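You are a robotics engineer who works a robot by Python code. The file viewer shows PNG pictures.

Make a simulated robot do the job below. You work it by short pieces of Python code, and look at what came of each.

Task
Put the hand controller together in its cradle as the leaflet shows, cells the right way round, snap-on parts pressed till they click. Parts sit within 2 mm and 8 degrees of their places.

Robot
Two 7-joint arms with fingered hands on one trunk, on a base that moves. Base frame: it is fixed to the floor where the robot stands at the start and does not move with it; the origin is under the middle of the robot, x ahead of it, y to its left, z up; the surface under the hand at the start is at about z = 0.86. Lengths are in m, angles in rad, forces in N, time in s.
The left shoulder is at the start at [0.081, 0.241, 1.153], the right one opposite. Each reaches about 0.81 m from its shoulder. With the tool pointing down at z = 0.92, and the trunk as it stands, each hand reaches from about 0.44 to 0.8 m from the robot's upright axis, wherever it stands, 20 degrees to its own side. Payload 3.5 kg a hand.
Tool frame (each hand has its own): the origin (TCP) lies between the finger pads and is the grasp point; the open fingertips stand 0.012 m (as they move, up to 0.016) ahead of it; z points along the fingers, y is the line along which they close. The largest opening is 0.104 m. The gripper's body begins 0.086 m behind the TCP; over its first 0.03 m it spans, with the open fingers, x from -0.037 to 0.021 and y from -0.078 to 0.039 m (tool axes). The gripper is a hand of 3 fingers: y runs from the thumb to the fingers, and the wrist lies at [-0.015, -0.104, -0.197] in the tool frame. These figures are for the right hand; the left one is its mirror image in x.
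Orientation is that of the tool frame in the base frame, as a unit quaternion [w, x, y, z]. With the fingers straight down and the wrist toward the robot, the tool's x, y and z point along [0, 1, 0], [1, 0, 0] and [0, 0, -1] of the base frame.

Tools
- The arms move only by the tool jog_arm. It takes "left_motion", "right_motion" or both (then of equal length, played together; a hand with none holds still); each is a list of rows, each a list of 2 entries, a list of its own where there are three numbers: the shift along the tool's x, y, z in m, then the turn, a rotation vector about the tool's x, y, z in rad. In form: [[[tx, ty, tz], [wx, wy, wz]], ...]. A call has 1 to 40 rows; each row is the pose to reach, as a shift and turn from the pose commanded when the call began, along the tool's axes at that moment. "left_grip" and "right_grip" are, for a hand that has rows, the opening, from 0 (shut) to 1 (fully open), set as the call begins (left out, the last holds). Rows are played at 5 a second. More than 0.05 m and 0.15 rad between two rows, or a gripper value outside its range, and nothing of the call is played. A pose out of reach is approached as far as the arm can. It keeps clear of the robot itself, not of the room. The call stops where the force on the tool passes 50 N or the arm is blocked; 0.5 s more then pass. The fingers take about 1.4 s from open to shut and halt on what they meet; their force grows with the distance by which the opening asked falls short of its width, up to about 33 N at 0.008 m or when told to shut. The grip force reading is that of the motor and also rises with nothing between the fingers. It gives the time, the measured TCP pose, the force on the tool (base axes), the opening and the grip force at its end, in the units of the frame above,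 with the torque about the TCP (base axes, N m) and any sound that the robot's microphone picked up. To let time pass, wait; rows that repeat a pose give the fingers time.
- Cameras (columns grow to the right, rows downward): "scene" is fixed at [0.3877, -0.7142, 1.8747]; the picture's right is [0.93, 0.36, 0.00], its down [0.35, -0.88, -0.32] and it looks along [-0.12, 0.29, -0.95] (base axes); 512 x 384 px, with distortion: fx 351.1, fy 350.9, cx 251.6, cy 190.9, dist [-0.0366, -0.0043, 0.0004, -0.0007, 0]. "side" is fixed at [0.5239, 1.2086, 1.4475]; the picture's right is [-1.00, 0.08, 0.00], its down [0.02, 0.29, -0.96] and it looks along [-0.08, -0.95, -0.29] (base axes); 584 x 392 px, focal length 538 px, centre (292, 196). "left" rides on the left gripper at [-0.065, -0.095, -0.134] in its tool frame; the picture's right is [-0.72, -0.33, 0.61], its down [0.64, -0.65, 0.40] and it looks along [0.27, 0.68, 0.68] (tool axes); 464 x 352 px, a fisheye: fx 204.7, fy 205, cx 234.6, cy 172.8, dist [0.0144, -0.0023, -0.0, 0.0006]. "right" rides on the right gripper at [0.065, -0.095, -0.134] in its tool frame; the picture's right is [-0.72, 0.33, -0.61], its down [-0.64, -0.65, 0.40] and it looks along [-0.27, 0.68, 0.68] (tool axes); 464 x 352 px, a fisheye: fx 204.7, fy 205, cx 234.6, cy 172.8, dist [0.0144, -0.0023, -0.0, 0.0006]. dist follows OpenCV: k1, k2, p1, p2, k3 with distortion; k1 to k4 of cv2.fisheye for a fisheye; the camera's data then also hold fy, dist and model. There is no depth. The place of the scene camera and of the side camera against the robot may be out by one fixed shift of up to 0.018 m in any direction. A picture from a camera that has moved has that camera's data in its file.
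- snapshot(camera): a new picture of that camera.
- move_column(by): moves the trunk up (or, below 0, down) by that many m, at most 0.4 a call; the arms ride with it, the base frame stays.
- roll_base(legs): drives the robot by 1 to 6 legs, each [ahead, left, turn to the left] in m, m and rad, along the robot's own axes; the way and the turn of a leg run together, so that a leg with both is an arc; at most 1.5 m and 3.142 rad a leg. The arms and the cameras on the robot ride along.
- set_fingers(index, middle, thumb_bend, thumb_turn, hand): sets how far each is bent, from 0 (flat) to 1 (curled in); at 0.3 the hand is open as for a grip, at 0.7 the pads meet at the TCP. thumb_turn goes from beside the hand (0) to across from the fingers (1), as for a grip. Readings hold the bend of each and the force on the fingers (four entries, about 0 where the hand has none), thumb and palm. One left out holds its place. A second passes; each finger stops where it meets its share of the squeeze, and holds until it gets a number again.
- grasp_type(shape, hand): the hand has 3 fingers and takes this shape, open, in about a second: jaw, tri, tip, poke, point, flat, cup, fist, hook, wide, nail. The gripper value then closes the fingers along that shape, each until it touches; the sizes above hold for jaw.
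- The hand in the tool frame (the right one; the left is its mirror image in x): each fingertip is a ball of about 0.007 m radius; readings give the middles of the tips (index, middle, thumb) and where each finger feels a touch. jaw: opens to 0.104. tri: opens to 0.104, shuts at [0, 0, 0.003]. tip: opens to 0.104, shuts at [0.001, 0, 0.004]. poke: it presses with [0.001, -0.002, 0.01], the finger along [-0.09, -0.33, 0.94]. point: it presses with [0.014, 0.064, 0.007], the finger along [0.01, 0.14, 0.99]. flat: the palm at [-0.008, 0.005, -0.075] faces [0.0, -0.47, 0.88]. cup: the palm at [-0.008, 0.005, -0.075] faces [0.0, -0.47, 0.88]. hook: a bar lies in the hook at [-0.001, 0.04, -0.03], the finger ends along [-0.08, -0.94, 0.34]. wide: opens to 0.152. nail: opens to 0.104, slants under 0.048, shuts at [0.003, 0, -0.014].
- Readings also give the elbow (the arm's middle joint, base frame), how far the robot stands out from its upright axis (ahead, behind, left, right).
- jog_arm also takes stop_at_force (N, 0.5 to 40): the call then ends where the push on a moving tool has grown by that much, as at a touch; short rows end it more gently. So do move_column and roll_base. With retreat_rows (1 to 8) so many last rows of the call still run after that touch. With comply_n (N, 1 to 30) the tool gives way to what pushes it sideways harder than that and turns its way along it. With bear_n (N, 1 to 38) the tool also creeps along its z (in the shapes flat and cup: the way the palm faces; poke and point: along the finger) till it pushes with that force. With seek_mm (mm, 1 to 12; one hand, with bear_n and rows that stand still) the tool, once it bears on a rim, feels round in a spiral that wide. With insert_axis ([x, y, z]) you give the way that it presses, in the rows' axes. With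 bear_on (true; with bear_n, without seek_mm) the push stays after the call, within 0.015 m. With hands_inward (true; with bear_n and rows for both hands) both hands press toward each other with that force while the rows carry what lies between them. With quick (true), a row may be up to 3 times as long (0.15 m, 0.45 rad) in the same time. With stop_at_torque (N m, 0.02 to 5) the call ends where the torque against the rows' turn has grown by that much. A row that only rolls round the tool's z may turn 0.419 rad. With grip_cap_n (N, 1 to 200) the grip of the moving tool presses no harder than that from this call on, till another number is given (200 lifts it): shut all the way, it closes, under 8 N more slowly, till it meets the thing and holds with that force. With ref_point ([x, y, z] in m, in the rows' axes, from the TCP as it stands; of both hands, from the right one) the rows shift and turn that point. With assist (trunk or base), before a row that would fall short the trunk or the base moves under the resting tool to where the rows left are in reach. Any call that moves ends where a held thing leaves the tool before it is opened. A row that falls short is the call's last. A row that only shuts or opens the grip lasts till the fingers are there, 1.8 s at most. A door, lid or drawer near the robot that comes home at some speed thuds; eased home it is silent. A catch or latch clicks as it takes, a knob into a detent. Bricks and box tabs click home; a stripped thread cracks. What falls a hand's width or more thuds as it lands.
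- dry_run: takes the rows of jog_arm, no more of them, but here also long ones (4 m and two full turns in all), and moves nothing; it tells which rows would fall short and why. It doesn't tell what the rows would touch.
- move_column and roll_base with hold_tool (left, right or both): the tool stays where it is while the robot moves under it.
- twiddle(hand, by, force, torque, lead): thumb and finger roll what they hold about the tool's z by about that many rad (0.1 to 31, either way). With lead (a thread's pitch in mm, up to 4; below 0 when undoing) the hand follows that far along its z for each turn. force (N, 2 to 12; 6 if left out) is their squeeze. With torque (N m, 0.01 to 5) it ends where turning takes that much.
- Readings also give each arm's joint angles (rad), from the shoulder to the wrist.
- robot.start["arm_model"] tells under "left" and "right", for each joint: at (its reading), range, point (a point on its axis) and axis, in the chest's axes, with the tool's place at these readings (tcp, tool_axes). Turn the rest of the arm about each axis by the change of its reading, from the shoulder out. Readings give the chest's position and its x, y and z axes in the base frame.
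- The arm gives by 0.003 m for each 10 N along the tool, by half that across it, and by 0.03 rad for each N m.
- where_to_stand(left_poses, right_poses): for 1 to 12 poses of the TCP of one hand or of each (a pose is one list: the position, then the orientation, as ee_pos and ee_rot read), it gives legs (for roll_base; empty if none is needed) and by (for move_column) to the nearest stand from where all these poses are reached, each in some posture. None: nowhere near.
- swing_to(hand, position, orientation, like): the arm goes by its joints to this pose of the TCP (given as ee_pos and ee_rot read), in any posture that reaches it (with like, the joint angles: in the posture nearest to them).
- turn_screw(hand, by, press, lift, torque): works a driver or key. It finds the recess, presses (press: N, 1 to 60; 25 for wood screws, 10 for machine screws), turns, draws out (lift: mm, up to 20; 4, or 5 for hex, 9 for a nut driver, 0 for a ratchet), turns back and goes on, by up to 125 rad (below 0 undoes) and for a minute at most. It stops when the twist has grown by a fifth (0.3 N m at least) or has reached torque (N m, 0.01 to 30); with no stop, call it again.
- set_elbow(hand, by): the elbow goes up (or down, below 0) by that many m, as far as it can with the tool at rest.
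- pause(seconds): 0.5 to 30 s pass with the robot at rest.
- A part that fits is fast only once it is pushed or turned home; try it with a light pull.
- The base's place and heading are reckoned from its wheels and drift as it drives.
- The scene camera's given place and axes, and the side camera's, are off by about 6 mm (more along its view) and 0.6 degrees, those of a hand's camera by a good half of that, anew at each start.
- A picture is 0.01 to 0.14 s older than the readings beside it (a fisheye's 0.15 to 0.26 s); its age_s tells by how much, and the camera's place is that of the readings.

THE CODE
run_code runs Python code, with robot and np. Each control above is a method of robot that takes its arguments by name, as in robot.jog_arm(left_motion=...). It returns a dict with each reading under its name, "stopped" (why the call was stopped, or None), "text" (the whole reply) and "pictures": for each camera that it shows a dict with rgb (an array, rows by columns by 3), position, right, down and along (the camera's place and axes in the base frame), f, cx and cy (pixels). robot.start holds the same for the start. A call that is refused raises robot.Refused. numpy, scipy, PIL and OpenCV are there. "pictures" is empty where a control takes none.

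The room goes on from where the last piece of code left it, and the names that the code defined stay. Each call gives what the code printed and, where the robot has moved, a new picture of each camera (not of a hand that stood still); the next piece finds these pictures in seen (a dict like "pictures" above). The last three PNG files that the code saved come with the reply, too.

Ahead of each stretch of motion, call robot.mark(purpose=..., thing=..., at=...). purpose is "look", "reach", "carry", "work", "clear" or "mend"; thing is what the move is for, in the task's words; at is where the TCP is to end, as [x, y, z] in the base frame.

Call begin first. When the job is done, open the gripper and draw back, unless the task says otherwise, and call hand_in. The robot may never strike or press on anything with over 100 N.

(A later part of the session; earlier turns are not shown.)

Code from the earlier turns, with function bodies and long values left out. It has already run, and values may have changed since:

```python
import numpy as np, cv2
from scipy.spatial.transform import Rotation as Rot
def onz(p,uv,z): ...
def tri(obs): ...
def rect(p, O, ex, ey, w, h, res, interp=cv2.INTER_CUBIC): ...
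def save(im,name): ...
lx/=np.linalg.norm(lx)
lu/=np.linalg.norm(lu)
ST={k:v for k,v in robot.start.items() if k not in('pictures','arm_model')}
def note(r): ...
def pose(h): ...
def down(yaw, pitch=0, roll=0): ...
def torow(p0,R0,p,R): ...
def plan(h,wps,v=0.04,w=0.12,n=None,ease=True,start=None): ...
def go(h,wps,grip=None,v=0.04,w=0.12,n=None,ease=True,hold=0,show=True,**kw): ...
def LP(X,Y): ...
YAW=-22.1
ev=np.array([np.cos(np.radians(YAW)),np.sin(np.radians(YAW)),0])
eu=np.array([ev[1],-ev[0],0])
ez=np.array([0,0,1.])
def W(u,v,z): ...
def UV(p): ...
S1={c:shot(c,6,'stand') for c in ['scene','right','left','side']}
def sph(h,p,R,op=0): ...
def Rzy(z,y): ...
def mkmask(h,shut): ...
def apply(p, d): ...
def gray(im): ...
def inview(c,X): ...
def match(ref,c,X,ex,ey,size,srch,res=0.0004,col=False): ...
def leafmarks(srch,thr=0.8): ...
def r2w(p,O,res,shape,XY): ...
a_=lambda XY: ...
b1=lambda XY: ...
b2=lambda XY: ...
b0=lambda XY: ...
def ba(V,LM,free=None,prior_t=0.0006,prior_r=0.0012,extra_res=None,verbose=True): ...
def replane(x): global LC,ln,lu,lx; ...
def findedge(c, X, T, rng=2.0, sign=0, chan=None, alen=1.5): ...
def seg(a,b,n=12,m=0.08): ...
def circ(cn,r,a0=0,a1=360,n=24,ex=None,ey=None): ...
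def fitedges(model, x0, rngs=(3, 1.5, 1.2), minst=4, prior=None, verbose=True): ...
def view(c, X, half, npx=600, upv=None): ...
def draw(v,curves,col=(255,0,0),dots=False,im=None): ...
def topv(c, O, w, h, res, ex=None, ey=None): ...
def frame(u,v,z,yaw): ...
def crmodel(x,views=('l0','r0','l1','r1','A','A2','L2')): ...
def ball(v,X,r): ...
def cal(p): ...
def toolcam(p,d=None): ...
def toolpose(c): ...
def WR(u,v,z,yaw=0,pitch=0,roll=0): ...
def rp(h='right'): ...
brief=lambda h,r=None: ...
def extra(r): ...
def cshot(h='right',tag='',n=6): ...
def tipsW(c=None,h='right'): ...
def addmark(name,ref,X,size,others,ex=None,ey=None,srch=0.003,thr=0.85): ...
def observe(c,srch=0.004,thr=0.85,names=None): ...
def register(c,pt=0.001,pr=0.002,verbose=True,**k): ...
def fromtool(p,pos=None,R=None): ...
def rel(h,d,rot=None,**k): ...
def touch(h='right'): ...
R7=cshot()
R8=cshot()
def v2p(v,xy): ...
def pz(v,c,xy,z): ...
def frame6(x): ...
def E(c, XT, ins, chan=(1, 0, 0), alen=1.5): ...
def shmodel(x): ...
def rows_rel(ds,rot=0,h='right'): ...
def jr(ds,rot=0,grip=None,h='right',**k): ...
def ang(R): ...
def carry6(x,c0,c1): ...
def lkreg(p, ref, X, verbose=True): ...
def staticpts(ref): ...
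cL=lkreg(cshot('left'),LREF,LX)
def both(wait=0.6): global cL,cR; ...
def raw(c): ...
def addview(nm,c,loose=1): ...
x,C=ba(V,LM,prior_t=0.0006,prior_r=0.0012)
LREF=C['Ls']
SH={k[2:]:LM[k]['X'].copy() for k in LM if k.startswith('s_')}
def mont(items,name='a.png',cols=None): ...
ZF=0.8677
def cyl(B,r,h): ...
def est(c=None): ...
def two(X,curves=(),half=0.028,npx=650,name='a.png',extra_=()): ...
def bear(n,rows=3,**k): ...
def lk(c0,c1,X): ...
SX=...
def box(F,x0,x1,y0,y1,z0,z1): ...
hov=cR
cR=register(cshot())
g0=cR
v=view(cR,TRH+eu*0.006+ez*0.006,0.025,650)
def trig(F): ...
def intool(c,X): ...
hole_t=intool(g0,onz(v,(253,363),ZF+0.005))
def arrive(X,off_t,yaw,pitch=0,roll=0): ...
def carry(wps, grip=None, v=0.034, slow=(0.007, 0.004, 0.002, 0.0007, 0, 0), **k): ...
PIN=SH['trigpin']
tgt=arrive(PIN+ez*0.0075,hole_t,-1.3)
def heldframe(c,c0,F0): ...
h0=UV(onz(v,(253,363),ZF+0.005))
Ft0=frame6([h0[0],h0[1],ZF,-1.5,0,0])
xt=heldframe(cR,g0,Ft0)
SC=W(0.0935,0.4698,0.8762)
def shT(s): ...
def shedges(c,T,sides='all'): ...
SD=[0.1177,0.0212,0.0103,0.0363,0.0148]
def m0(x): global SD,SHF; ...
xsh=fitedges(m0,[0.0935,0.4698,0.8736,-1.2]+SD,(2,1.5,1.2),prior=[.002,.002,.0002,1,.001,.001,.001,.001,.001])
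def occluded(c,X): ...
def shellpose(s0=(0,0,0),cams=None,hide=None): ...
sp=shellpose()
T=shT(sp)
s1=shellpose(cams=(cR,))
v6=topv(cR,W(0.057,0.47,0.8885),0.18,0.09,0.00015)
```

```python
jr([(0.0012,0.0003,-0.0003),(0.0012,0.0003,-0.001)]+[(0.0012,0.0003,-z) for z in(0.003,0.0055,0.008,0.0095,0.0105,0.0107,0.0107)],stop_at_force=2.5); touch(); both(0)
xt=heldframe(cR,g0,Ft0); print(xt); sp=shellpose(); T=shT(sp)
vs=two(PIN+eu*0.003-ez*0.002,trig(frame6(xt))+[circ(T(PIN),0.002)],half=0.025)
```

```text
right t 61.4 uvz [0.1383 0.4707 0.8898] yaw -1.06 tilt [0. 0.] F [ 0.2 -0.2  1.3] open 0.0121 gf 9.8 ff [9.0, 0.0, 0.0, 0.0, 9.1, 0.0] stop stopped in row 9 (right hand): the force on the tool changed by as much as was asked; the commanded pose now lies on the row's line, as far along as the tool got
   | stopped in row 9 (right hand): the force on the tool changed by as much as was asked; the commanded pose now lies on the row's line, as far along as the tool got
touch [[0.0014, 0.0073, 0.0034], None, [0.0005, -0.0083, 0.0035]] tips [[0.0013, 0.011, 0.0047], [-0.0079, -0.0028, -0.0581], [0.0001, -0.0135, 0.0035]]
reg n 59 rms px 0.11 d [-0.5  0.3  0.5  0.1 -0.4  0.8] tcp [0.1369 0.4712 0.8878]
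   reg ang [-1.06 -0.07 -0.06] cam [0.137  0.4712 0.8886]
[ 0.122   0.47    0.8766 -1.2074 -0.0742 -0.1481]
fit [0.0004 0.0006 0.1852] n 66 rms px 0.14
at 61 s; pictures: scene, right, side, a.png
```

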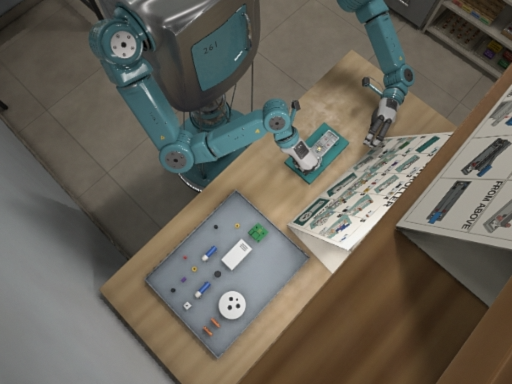

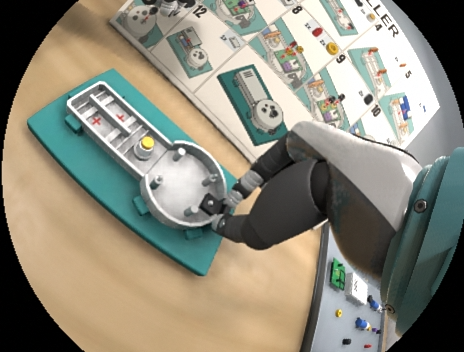

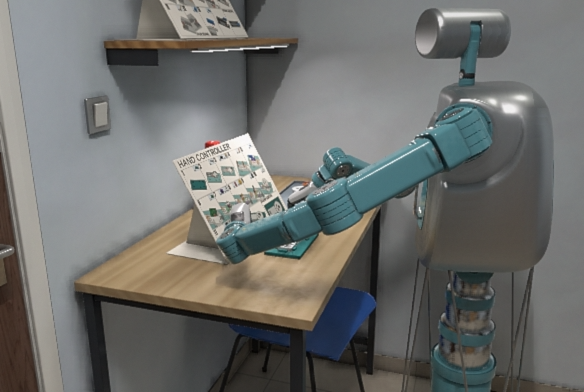

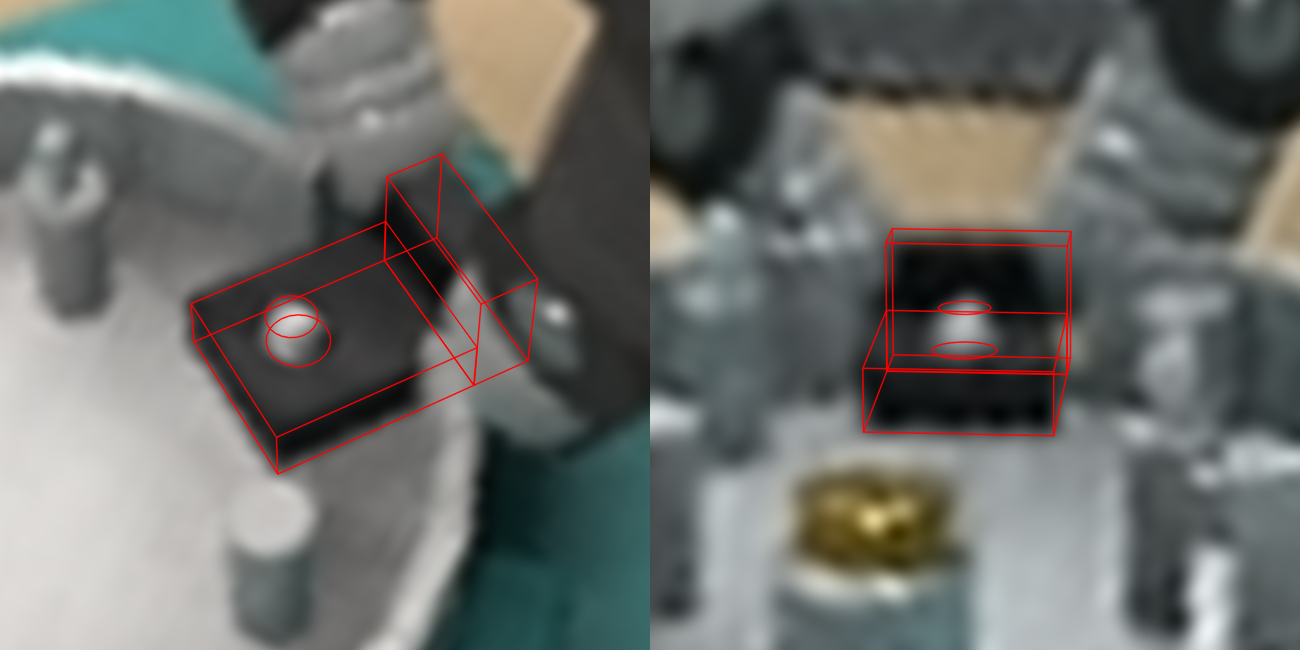

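```python
robot.mark(purpose='work',thing='trigger',at=W(0.137,0.471,0.8875).tolist())
r=jr([(-0.0003,0,0)]*5,bear_n=4); touch(); both(0)
xt=heldframe(cR,g0,Ft0); print(xt); print(lk(LREF,cL,SX).round(2).tolist())
vs=two(PIN+eu*0.003-ez*0.002,trig(frame6(xt))+[circ(T(PIN),0.002)],half=0.025,npx=550)
```

```text
right t 62.6 uvz [0.1376 0.4702 0.8873] yaw -1.16 tilt [-0.0005  0.0028] F [ 0.4 -0.7  5.3] open 0.0122 gf 9.5 ff [9.3, 0.1, 0.0, 0.1, 9.5, 0.0] stop None
touch [[0.0007, 0.007, 0.0037], None, [0.0, -0.0079, 0.0026]] tips [[0.0013, 0.011, 0.0047], [-0.0079, -0.0028, -0.0581], [0.0001, -0.0135, 0.0035]]
reg n 59 rms px 0.11 d [ 0.1 -0.6  1.7 -0.9  1.   0.7] tcp [0.1368 0.4713 0.8871]
   reg ang [-1.02 -0.12  0.05] cam [0.1364 0.4697 0.8879]
[ 0.122   0.4701  0.8759 -1.1693 -0.0281 -0.0417]
[[-0.71, -0.15], [-0.72, -0.01], [-0.8, -0.21], [-0.58, -0.18], [-0.67, -0.22], [-0.6, 0.21], [-0.63, 0.18]]
at 63 s; pictures: scene, side, a.png
```

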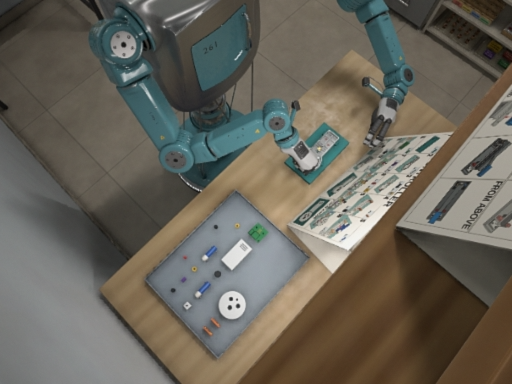

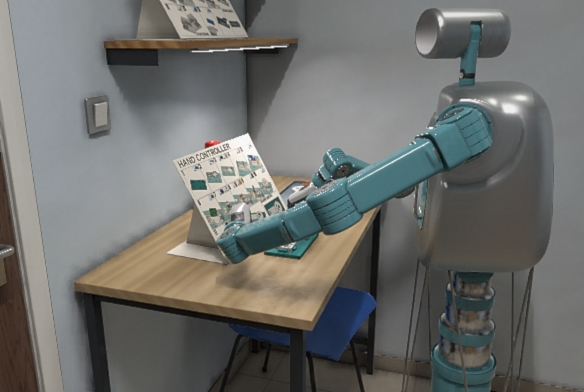

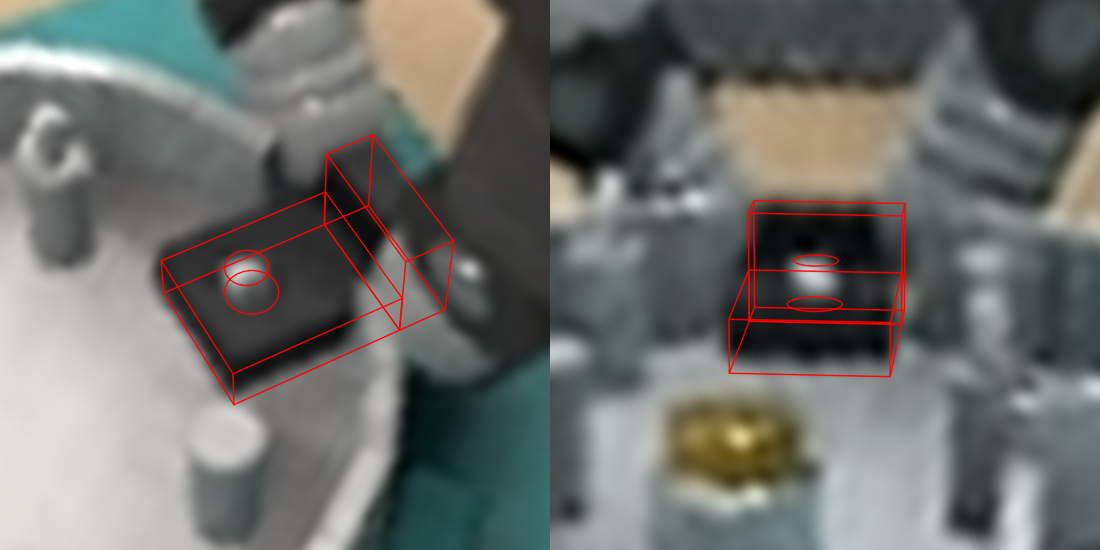

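```python
jr([(0,0,0.0012),(0,0,0.0022)])
jr([(0,0,0),(0,0,0),(0,0,0.0005)],grip=0.19)
both(0); est(); p=UV(toolpose(cR)[0]); sp=shellpose(); T=shT(sp); pn=UV(T(PIN)); print(pn)
robot.mark(purpose='work',thing='trigger',at=W(pn[0]-0.002,pn[1],0.8917).tolist())
vs=two(PIN+eu*0.003-ez*0.002,trig(frame6([pn[0],pn[1],0.8762,-1.1,0,0]))+[circ(T(PIN),0.002)],half=0.025,npx=550)
```

```text
right t 63.5 uvz [0.1351 0.4704 0.8895] yaw -1.16 tilt [-0.0016  0.0011] F [ 0.8 -0.7  1.8] open 0.0101 gf 10.4 ff [8.1, 0.0, 0.1, 0.0, 8.8, 0.1] stop None
right t 65.4 uvz [0.1353 0.4717 0.8896] yaw -1.16 tilt [-0.0016  0.0011] F [-0.1  0.9  0.9] open 0.0201 gf 0.0 ff [0.0, 0.1, 0.1, 0.1, 0.0, 0.0] stop None
reg n 58 rms px 0.10 d [-0.2 -0.4  0.2  0.1 -1.1 -1.8] tcp [0.1363 0.4718 0.8874]
   reg ang [-1.03 -0.08 -0.02] cam [0.1367 0.4714 0.8876]
fit [0.0001 0.0011 0.1636] n 66 rms px 0.15
[0.1211 0.4705 0.8851]
at 65 s; pictures: scene, right, side, a.png
```

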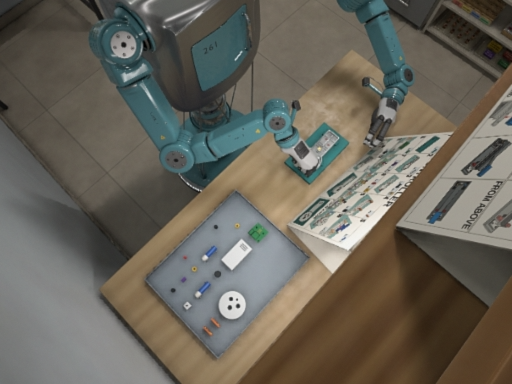

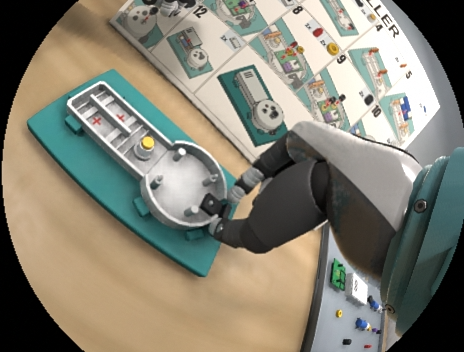

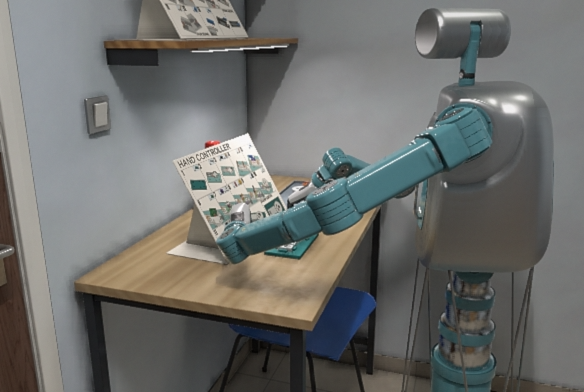

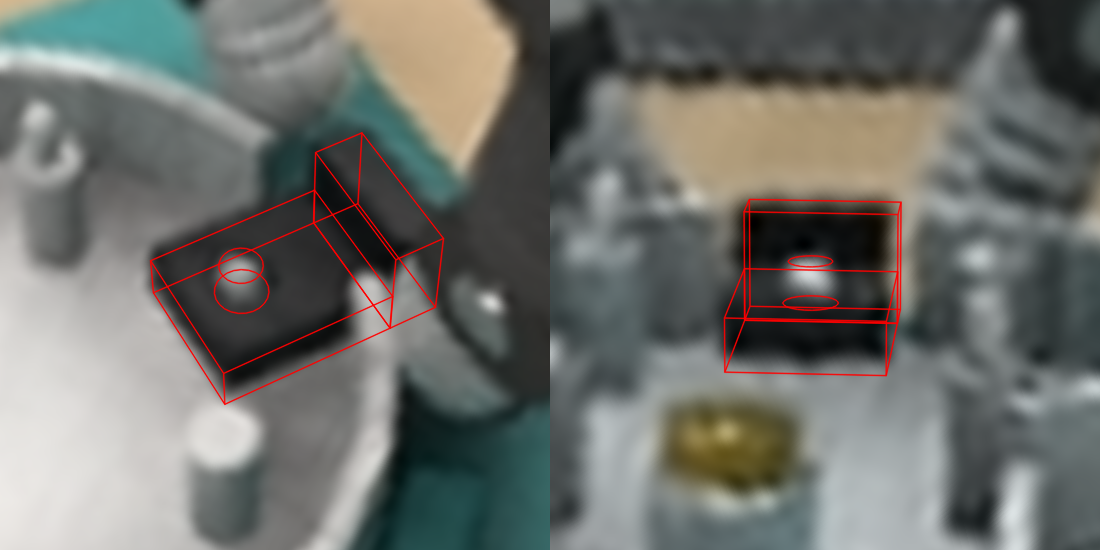

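```python
go('right',[WR(p[0]+0.0005,p[1],0.898,-1.1),WR(p[0]-0.004,p[1],0.9035,-1.1),WR(pn[0]-0.001,pn[1]+0.0007,0.9035,-1.1)],v=0.009)
jr([(-0.001,0,-0.001),(-0.001,0,-0.003),(-0.001,0,-0.005),(-0.001,0,-0.0065),(-0.001,0,-0.0075)],grip=0.04); touch()
r=jr([(0,0,0)]*7,bear_n=6); touch(); both(0)
vs=two(PIN+eu*0.003-ez*0.002,trig(frame6([pn[0],pn[1],0.8762,-1.1,0,0]))+[circ(T(PIN),0.002)],half=0.025,npx=550)
```

```text
right t 67.0 uvz [0.1201 0.4696 0.9041] yaw -1.31 tilt [-0.0011 -0.0016] F [ 0.   0.2 -0.4] open 0.0201 gf 0.1 ff [0.0, 0.0, 0.0, 0.1, 0.1, 0.1] stop None
right t 68.4 uvz [0.1185 0.4703 0.8972] yaw -1.31 tilt [0. 0.] F [ 0.4 -0.1 -0.5] open 0.0061 gf 0.1 ff [0.0, 0.0, 0.0, 0.0, 0.2, 0.1] stop None
touch None tips [[0.0006, 0.009, 0.003], [-0.0091, -0.0036, -0.0475], [0.0006, -0.0105, 0.003]]
right t 70.4 uvz [0.1182 0.4705 0.8891] yaw -1.16 tilt [-0.0005  0.0028] F [0.3 0.3 5. ] open 0.0038 gf 2.4 ff [8.3, 0.0, 0.0, 0.1, 6.8, 0.0] stop None
touch [[-0.0019, 0.0058, 0.0086], None, [-0.0032, -0.007, 0.0096]] tips [[0.001, 0.006, 0.0026], [-0.009, -0.0033, -0.054], [-0.0001, -0.0073, 0.002]]
reg n 62 rms px 0.10 d [-0.3 -1.   0.6  0.2 -0.1 -2.9] tcp [0.1194 0.4711 0.8895]
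   reg ang [-1.05 -0.18  0.12] cam [0.12   0.4701 0.8897]
at 70 s; pictures: scene, right, side, a.png
```

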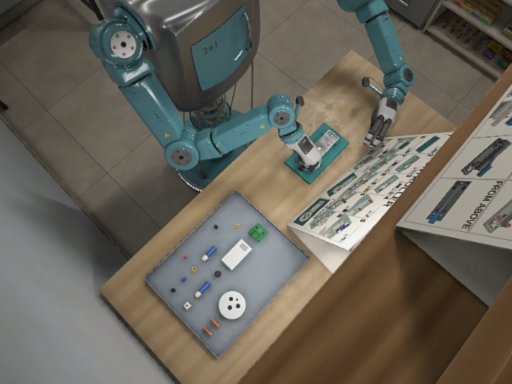

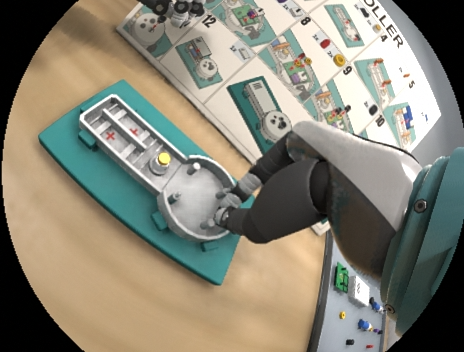

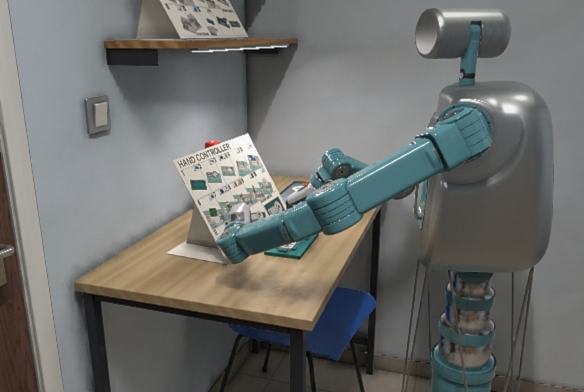

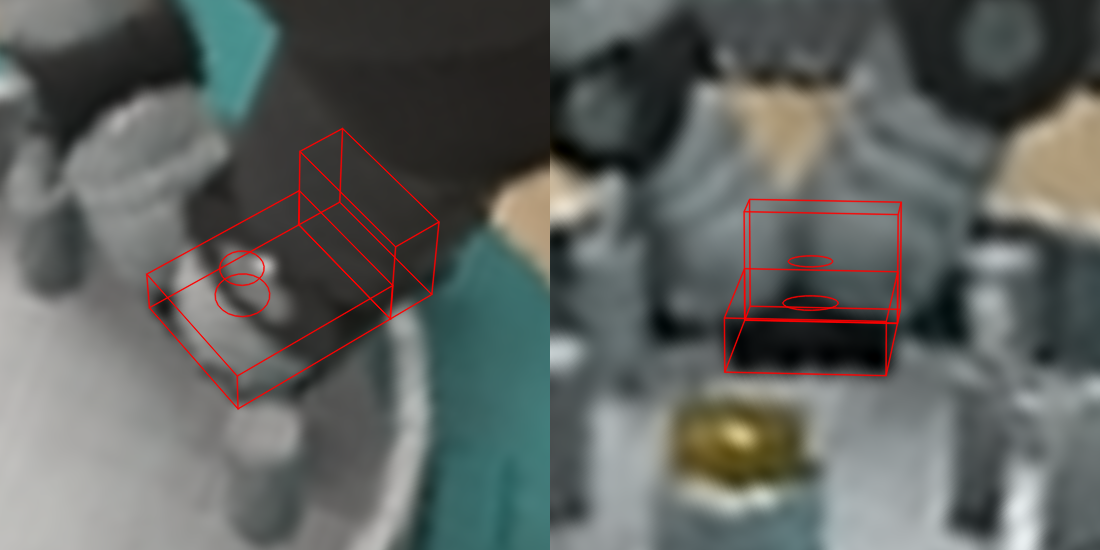

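```python
C['R7']=register(cal(raw(R7))|{'mask':R8['mask']}); C['hov']=hov
X=W(0.645,0.585,0.876)
vs=[view(C[k],X,0.04,440) for k in('R2','R7','r1')]+[view(C['r0'],X,0.04,440),view(S1['scene'],X,0.04,440,upv=ev),view(S1['side'],X,0.04,440)]
mont(vs,cols=3)
```

```text
reg n 6 rms px 0.17 d [ 0.1 -0.4  0.5 -0.7  0.1  0.5] tcp [0.3992 0.6104 0.8768]
at 70 s; pictures: a.png
```

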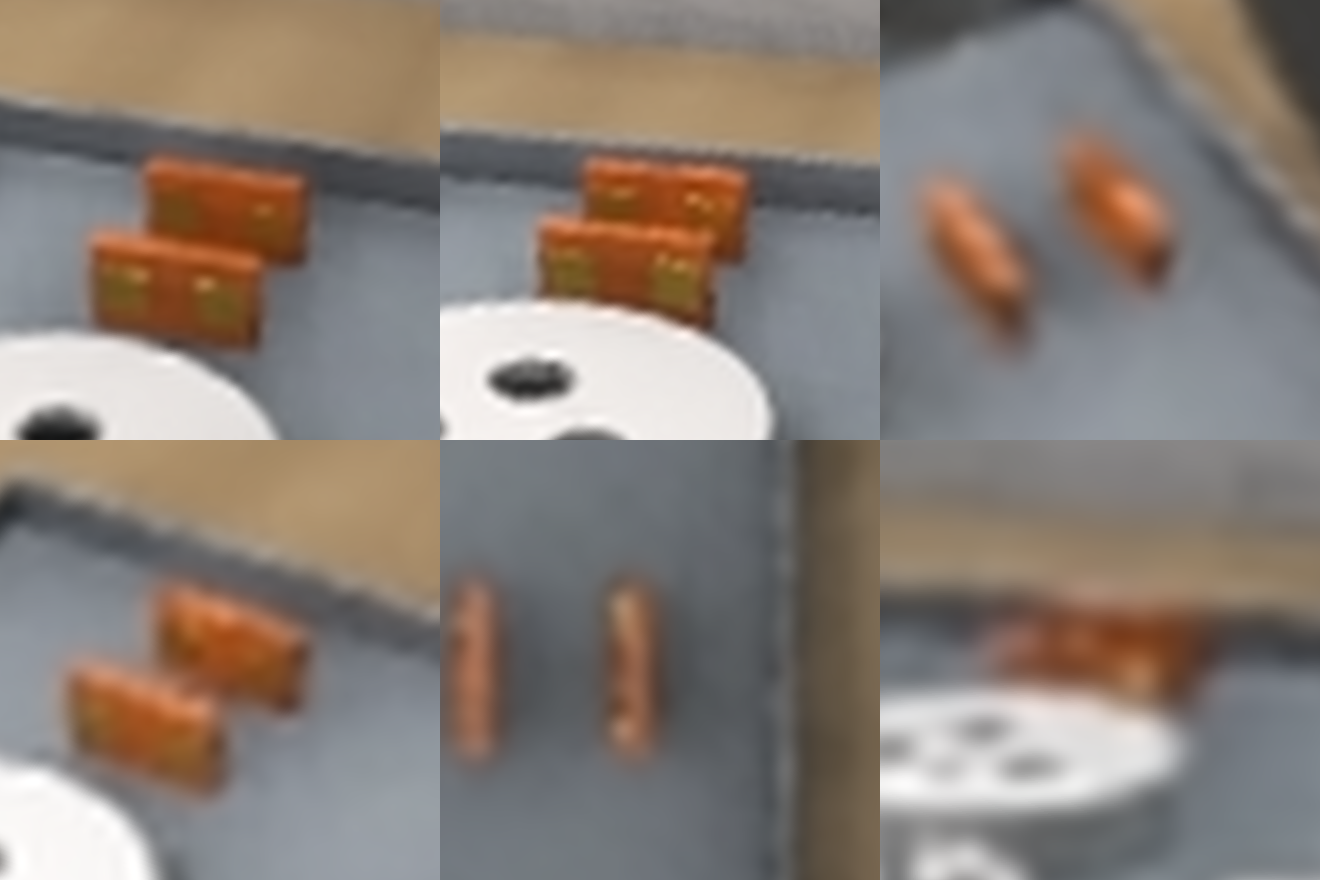

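```python
for nm,ob in {'p1 far top':[(0,(90,235)),(1,(100,222)),(2,(58,190)),(3,(75,225))],'p1 near top':[(0,(263,260)),(1,(272,235)),(2,(132,285)),(3,(222,268))],'p1 near bot':[(0,(260,350)),(3,(220,355))],'p2 far top':[(0,(147,162)),(1,(143,163)),(2,(195,150)),(3,(160,150))],'p2 near top':[(0,(308,182)),(1,(308,174)),(2,(280,228)),(3,(306,190))]}.items():
    X,e=tri([(vs[i],xy) for i,xy in ob]); print(nm,UV(X),np.round(e,0).tolist())
a=rect(C['A'],LP(800,270),lx,-lu,0.17,0.075,0.00012,cv2.INTER_LANCZOS4)
b=rect(C['Rs'],LP(800,270),lx,-lu,0.17,0.075,0.00012,cv2.INTER_LANCZOS4)
mont([a,b],cols=1)
```

```text
p1 far top [0.6201 0.6002 0.8841] [[3.0, 1.0], [1.0, 2.0], [-0.0, -5.0], [-1.0, 2.0]]
p1 near top [0.6189 0.5699 0.8856] [[-1.0, -3.0], [3.0, -1.0], [2.0, -2.0], [-4.0, 6.0]]
p1 near bot [0.6212 0.5708 0.8657] [[-1.0, -2.0], [0.0, 2.0]]
p2 far top [0.6477 0.5991 0.884 ] [[2.0, 2.0], [4.0, 4.0], [-2.0, -13.0], [0.0, 4.0]]
p2 near top [0.6485 0.5695 0.8849] [[0.0, -3.0], [0.0, -1.0], [1.0, -0.0], [-2.0, 4.0]]
at 70 s; pictures: a.png
```

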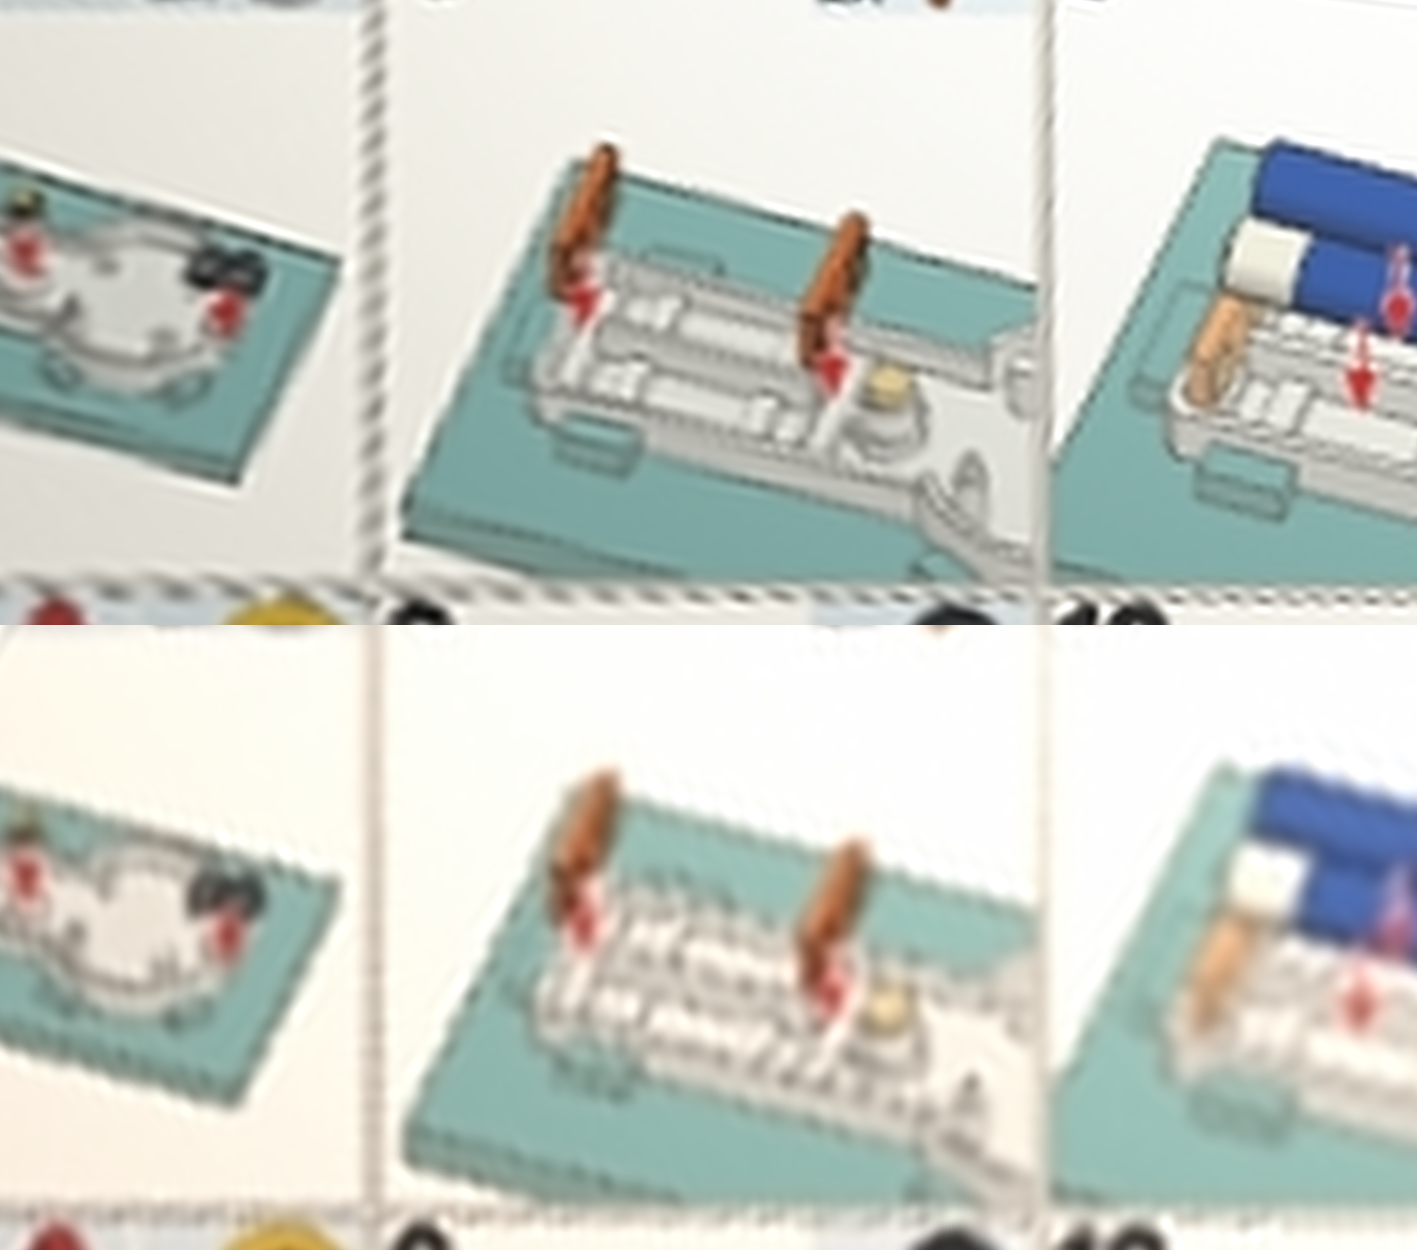

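```python
est(); p=UV(toolpose(cR)[0])
robot.mark(purpose='clear',thing='trigger',at=W(p[0],p[1],0.905).tolist())
go('right',[WR(p[0],p[1],0.894,-1),WR(p[0],p[1],0.903,-1)],grip=0.09,v=0.006,ease=False)
P1=W(0.620,0.585,ZF)
robot.mark(purpose='reach',thing='contact plate',at=(P1+ez*0.0183).tolist())
carry([WR(0.15,0.473,0.918,-1),WR(0.33,0.485,0.925,-1),WR(0.59,0.575,0.922,-1,1.5),WR(0.620,0.585,0.901,-1,1.5)],grip=0.40,v=0.036); touch(); both(0)
def plate(F,L=0.031,t=0.005,H=0.017): return box(F,-t/2,t/2,-L/2,L/2,0,H)
v=view(cR,P1+eu*0.01+ez*0.008,0.035,700); v2=view(cL,W(0.11,0.47,0.88),0.035,600)
mont([draw(v,plate(frame6([0.620,0.585,ZF,-1,0,0]))+plate(frame6([0.648,0.5843,ZF,-1,0,0]))),v2])
```

```text
right t 71.5 uvz [0.1199 0.4709 0.8992] yaw -1.16 tilt [ 0.0022 -0.0039] F [ 0.3  0.  -0.1] open 0.0102 gf 0.1 ff [0.0, 0.1, 0.0, 0.0, 0.0, 0.0] stop None
right t 76.3 uvz [0.6191 0.5853 0.9028] yaw -1.16 tilt [0.0004 0.0288] F [0.7 0.1 0.4] open 0.0405 gf 0.1 ff [0.0, 0.0, 0.0, 0.1, 0.0, 0.1] stop None
touch None tips [[0.0003, 0.0275, 0.0047], [-0.008, -0.0044, -0.0483], [0.0, -0.0294, 0.003]]
no marks
   reg ang [-1.06 -0.02  1.63] cam [0.6189 0.5851 0.902 ]
at 76 s; pictures: scene, right, side, a.png
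```

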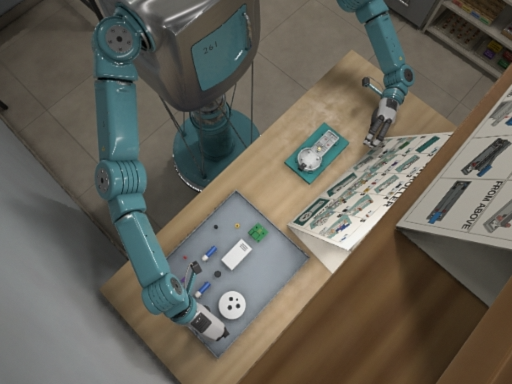

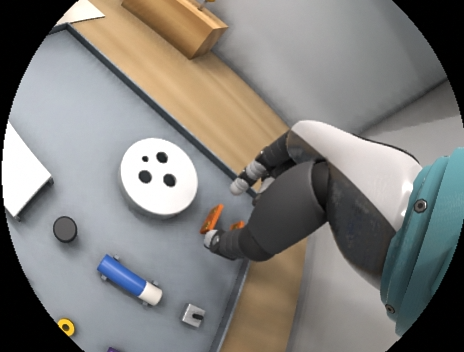

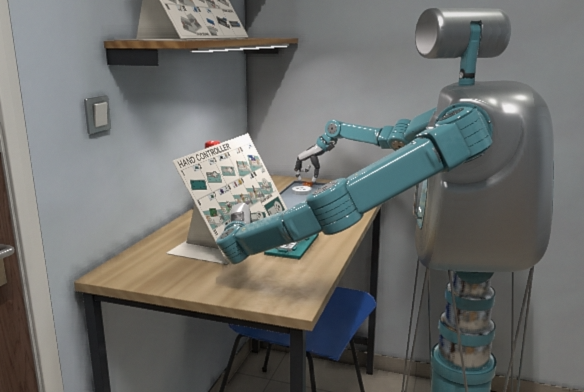

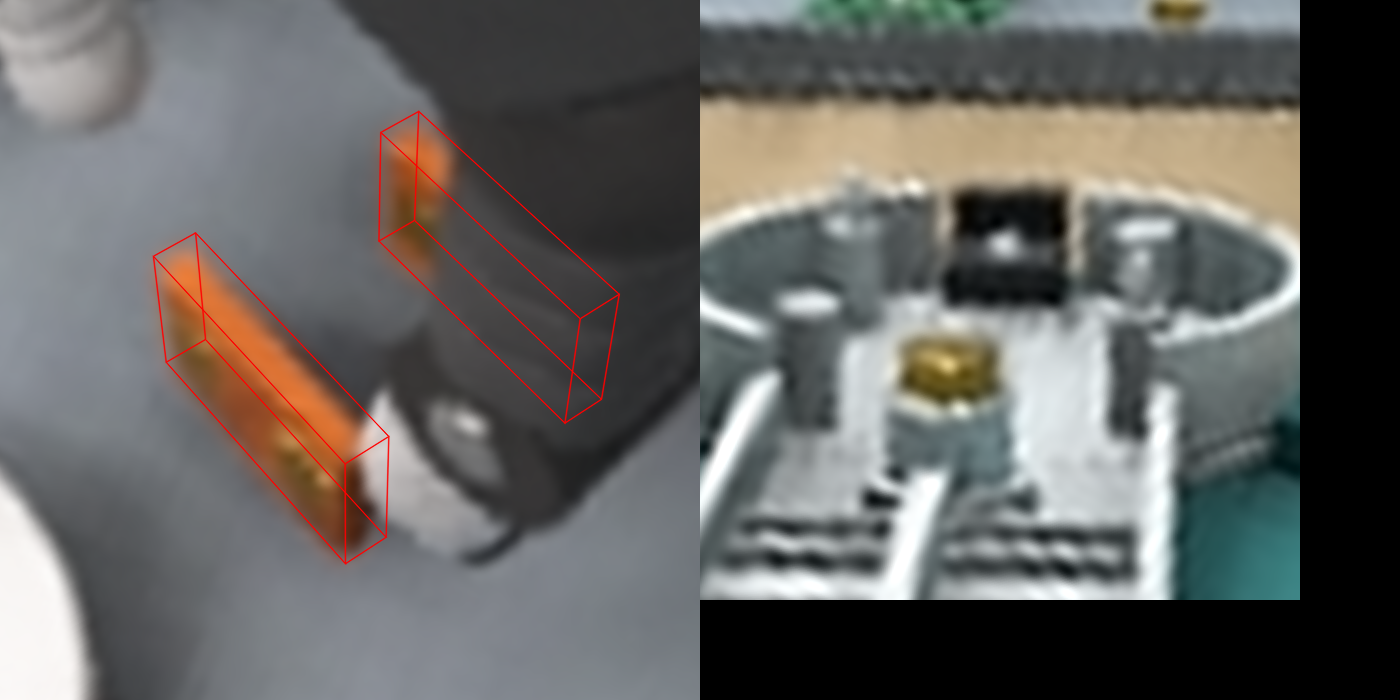

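```python
def sil(c,F,x0,x1,y0,y1,z0,z1,chan,n=6,alen=1.0,keep=None):
    # silhouette edges of a box; returns index list (fixed) builder
    ctr=np.array([(x0+x1)/2,(y0+y1)/2,(z0+z1)/2]); lo=np.array([x0,y0,z0]); hi=np.array([x1,y1,z1]); cl=F.R.T@(c['position']-F.O); out=[]
    for ax in range(3):
        a,b=[i for i in range(3) if i!=ax]
        for sa in(0,1):
            for sb in(0,1):
                va=cl[a]>hi[a] if sa else cl[a]<lo[a]; vb=cl[b]>hi[b] if sb else cl[b]<lo[b]
                if va!=vb: out.append((ax,a,sa,b,sb))
    return out
def boxedges(c,F,lo,hi,idx,chan,n=6,masks=None,alen=1.0):
    lo=np.array(lo); hi=np.array(hi); out=[]
    for j,(ax,a,sa,b,sb) in enumerate(idx):
        p=lo.copy(); p[a]=hi[a] if sa else lo[a]; p[b]=hi[b] if sb else lo[b]; q=p.copy(); q[ax]=hi[ax]; Ln=hi[ax]-lo[ax]
        XT=seg(F(*p),F(*q),max(2,int(min(n,Ln/0.002))) if masks is None else len(masks[j]),min(0.4,0.0015/Ln))
        if masks is not None: XT=(XT[0][masks[j]],XT[1][masks[j]])
        if len(XT[0]): out.append(E(c,XT,F(*((lo+hi)/2)),chan,alen))
    return out
def fitbox(cams,x0,dims,chan,prior,hide=None,rngs=(2,1.5,1.2),minst=6,occ=None,off=None):
    # x = pose6 + dims(3) (+ shift of the last camera)
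    def geo(x): return frame6(x),[-x[6]/2,-x[7]/2,0],[x[6]/2,x[7]/2,x[8]]
    x0=np.r_[x0,dims,[0,0,0] if off else []]; F,lo,hi=geo(x0); idx=[sil(c,F,lo[0],hi[0],lo[1],hi[1],lo[2],hi[2],chan) for c in cams]; masks=[]
    for i,(c,ix) in enumerate(zip(cams,idx)):
        ms=[]
        for e in boxedges(c,F,lo,hi,ix,chan):
            m=np.ones(len(e[1]),bool)
            if occ is not None and occ[i]: m&=~tipocc(c,e[1])
            if hide is not None: m&=~hide(i,e[1])
            ms.append(m)
        masks.append(ms)
    def md(x):
        out=[]
        for i,(c,ix,ms) in enumerate(zip(cams,idx,masks)):
            y=x.copy()
            if off and i==len(cams)-1: y[:3]+=x[9:12]
            out+=boxedges(c,*geo(y),ix,chan,masks=ms)
        return out
    x=fitedges(md,x0,rngs,minst=minst,prior=list(prior)+([off]*3 if off else [])); return x,md(x)
def tipocc(c,X):
    p,R=toolpose(cR); tp=np.array(cR['st']['right_fingertips']); S=[]
    for t,k in((tp[0],(0,0.035,-0.03)),(tp[2],(0,-0.03,-0.06))):
        for a in np.linspace(0,1,12): S.append(np.r_[p+R@(t*(1-a)+np.array(k)*a),0.0085+0.012*a])
    S=np.array(S); d=X-c['position']; D=np.linalg.norm(d,axis=1); d/=D[:,None]; q=S[:,:3]-c['position']; t=d@q.T
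    dist=np.sqrt(np.maximum((q*q).sum(1)[None]-t*t,0)); return ((dist<S[None,:,3])&(t>0)&(t<D[:,None]+0.004)).any(1)
def hide(i,X):
    q=UV(X)
    if i==0: return (q[:,2]>0.88)&(q[:,0]>0.621)&(q[:,1]<0.595)
    if i==1: return (q[:,2]<0.876)|((q[:,2]>0.88)&(q[:,0]>0.621)&(q[:,1]<0.597))
    return np.zeros(len(X),bool)
P1h=cR
xp,M=fitbox([C['R2'],C['R7'],cR],[0.620,0.585,ZF,-1,0,0],[0.0045,0.030,0.016],(1,0,-1),[.002,.002,.0002,3,.1,.1,.001,.002,.002],hide,occ=[0,0,1],off=0.001)
vs=[view(c,P1+ez*0.008,0.025,440) for c in(C['R2'],C['R7'],cR)]
mont([draw(v,[m[1] for m in M if m[0] is v['src']],dots=True) for v in vs])
```

```text
fit [ 0.6197  0.5854  0.8677 -1.7966  0.0031  0.008   0.0039  0.029   0.0165 -0.0004 -0.0004 -0.0003] n 62 rms px 0.17
at 76 s; pictures: a.png
```

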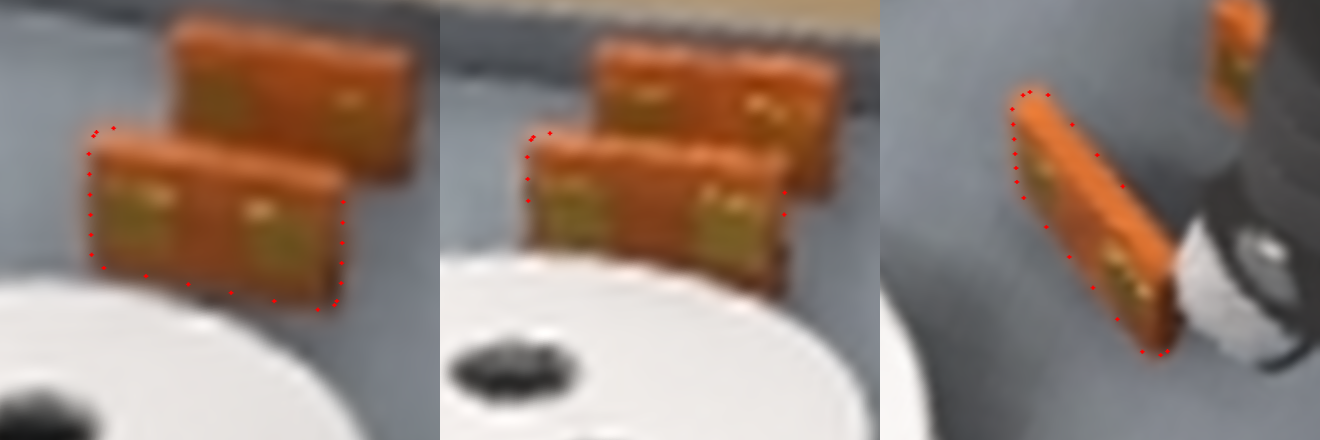

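```python
est()
go('right',[WR(0.6197,0.5858,0.894,-1.6,1.5),WR(0.6197,0.5858,0.8855,-1.6,1.5)],v=0.007,hold=1)
cR=cshot(); print(UV(toolpose(cR)[0]),UV(tipsW(cR))[[0,2]])
xp2,M=fitbox([cR],[0.6193,0.585,0.8674,-1.8,0,0],xp[6:9],(1,0,-1),[.002,.002,.0005,1,.1,.1,.0001,.0001,.0001],occ=[1])
v=view(cR,P1+ez*0.012,0.033,600); tp=tipsW(cR)
mont([draw(v,[m[1] for m in M]+[tp[0],tp[2]],dots=True,im=draw(v,[np.array([tp[0],tp[2]])]))])
```

```text
right t 77.8 uvz [0.6202 0.5855 0.8869] yaw -1.47 tilt [0.0038 0.0265] F [-0.4  0.3 -0.1] open 0.0405 gf 0.1 ff [0.1, 0.1, 0.0, 0.0, 0.0, 0.1] stop None
[0.6207 0.5856 0.8858] [[0.6212 0.6132 0.8819]
 [0.6199 0.5563 0.882 ]]
fit [ 0.6206  0.5851  0.8671 -1.9252  0.0074 -0.0024  0.0039  0.0289  0.0165] n 29 rms px 0.22
at 78 s; pictures: scene, right, side, a.png
```

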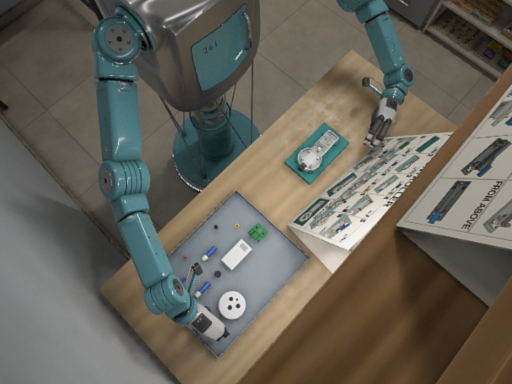

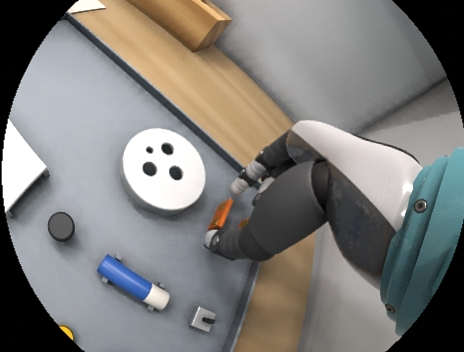

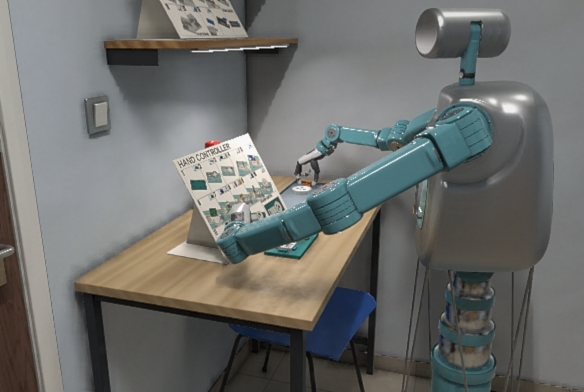

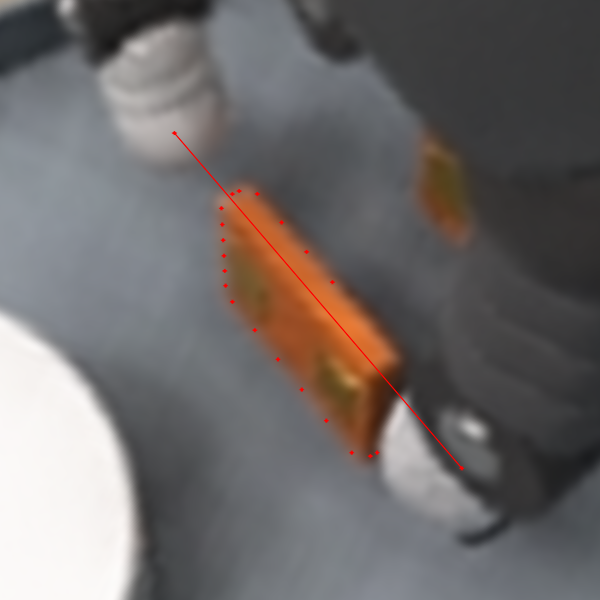

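```python
jr([(0,0,-0.0005)],grip=0.0,grip_cap_n=8); touch()
cR=cshot(); g0=cR
xp2,M=fitbox([cR],xp2[:6],xp[6:9],(1,0,-1),[.002,.002,.0005,2,.1,.1,.0001,.0001,.0001],occ=[1])
ok=ST['right_opening']>0.018
print(ok,intool(g0,W(*xp2[:3])))
if ok:
    est(); T=shT(sp); SLOT2=W(0.0391,0.4709,0.8762); bt=intool(g0,W(*xp2[:3]))
    tgt=arrive(T(SLOT2)+ez*0.0105,bt,-1.0+(ang(toolpose(g0)[1])[0]-xp2[3]),1.5); print(UV(tgt[0]))
    robot.mark(purpose='carry',thing='contact plate',at=(tgt[0]-ez*0.0105).tolist())
    carry([WR(0.619,0.584,0.908,-1.5,1.5),WR(0.57,0.56,0.928,-1.5,1.5),WR(0.33,0.48,0.93,-1,1.5),WR(0.08,0.472,0.928,-1,1.5),tgt],v=0.036); touch(); both(0)
    xq=heldframe(cR,g0,frame6(xp2)); print(xq); sp=shellpose(sp)
    xq2,M=fitbox([cR,cL],xq,xp[6:9],(1,0,-1),[.002,.002,.002,3,3,3,.0002,.0005,.0003],occ=[1,1])
    vs=two(SLOT2+ez*0.012,plate(frame6(xq2),xq2[7],xq2[6],xq2[8]),half=0.032)
```

```text
right t 79.4 uvz [0.6199 0.5857 0.8874] yaw -1.47 tilt [0.0005 0.0288] F [-0.9  0.1  0.8] open 0.0246 gf 8.4 ff [7.7, 0.0, 0.0, 0.0, 7.9, 0.0] stop None
touch [[0.0002, 0.0141, 0.0042], None, [-0.0002, -0.0161, 0.0038]] tips [[0.0001, 0.0181, 0.0044], [-0.0086, -0.0042, -0.0531], [0.0005, -0.0219, 0.0031]]
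fit [ 0.62    0.5849  0.867  -2.4356  0.0111 -0.001   0.0039  0.029   0.0165] n 18 rms px 0.15
True [ 0.0004 -0.0014  0.0193]
[0.0396 0.4727 0.906 ]
right t 84.7 uvz [0.0406 0.471  0.9044] yaw -0.23 tilt [0.0068 0.0243] F [-0.2 -0.7 -0.3] open 0.0202 gf 8.2 ff [6.8, 0.0, 0.0, 0.0, 6.1, 0.0] stop None
touch [[-0.0012, 0.0162, 0.0117], None, [-0.0006, -0.0122, 0.0038]] tips [[0.001, 0.0151, 0.0037], [-0.0076, -0.0032, -0.0587], [0.0005, -0.0186, 0.0019]]
reg n 55 rms px 0.06 d [-0.6 -1.3  0.9 -1.2  0.5 -1.6] tcp [0.0399 0.4718 0.9031]
   reg ang [-0.21  0.3   1.31] cam [0.0407 0.4706 0.9035]
[ 0.0396  0.4708  0.8837 -1.0559 -0.4134 -0.3274]
fit [0.0007 0.0003 0.1624] n 48 rms px 0.16
fit [  0.0398   0.4702   0.8813  -2.5445  -3.8916 -13.8226   0.0039   0.0297   0.0164] n 35 rms px 0.41
at 85 s; pictures: scene, right, side, a.png
```

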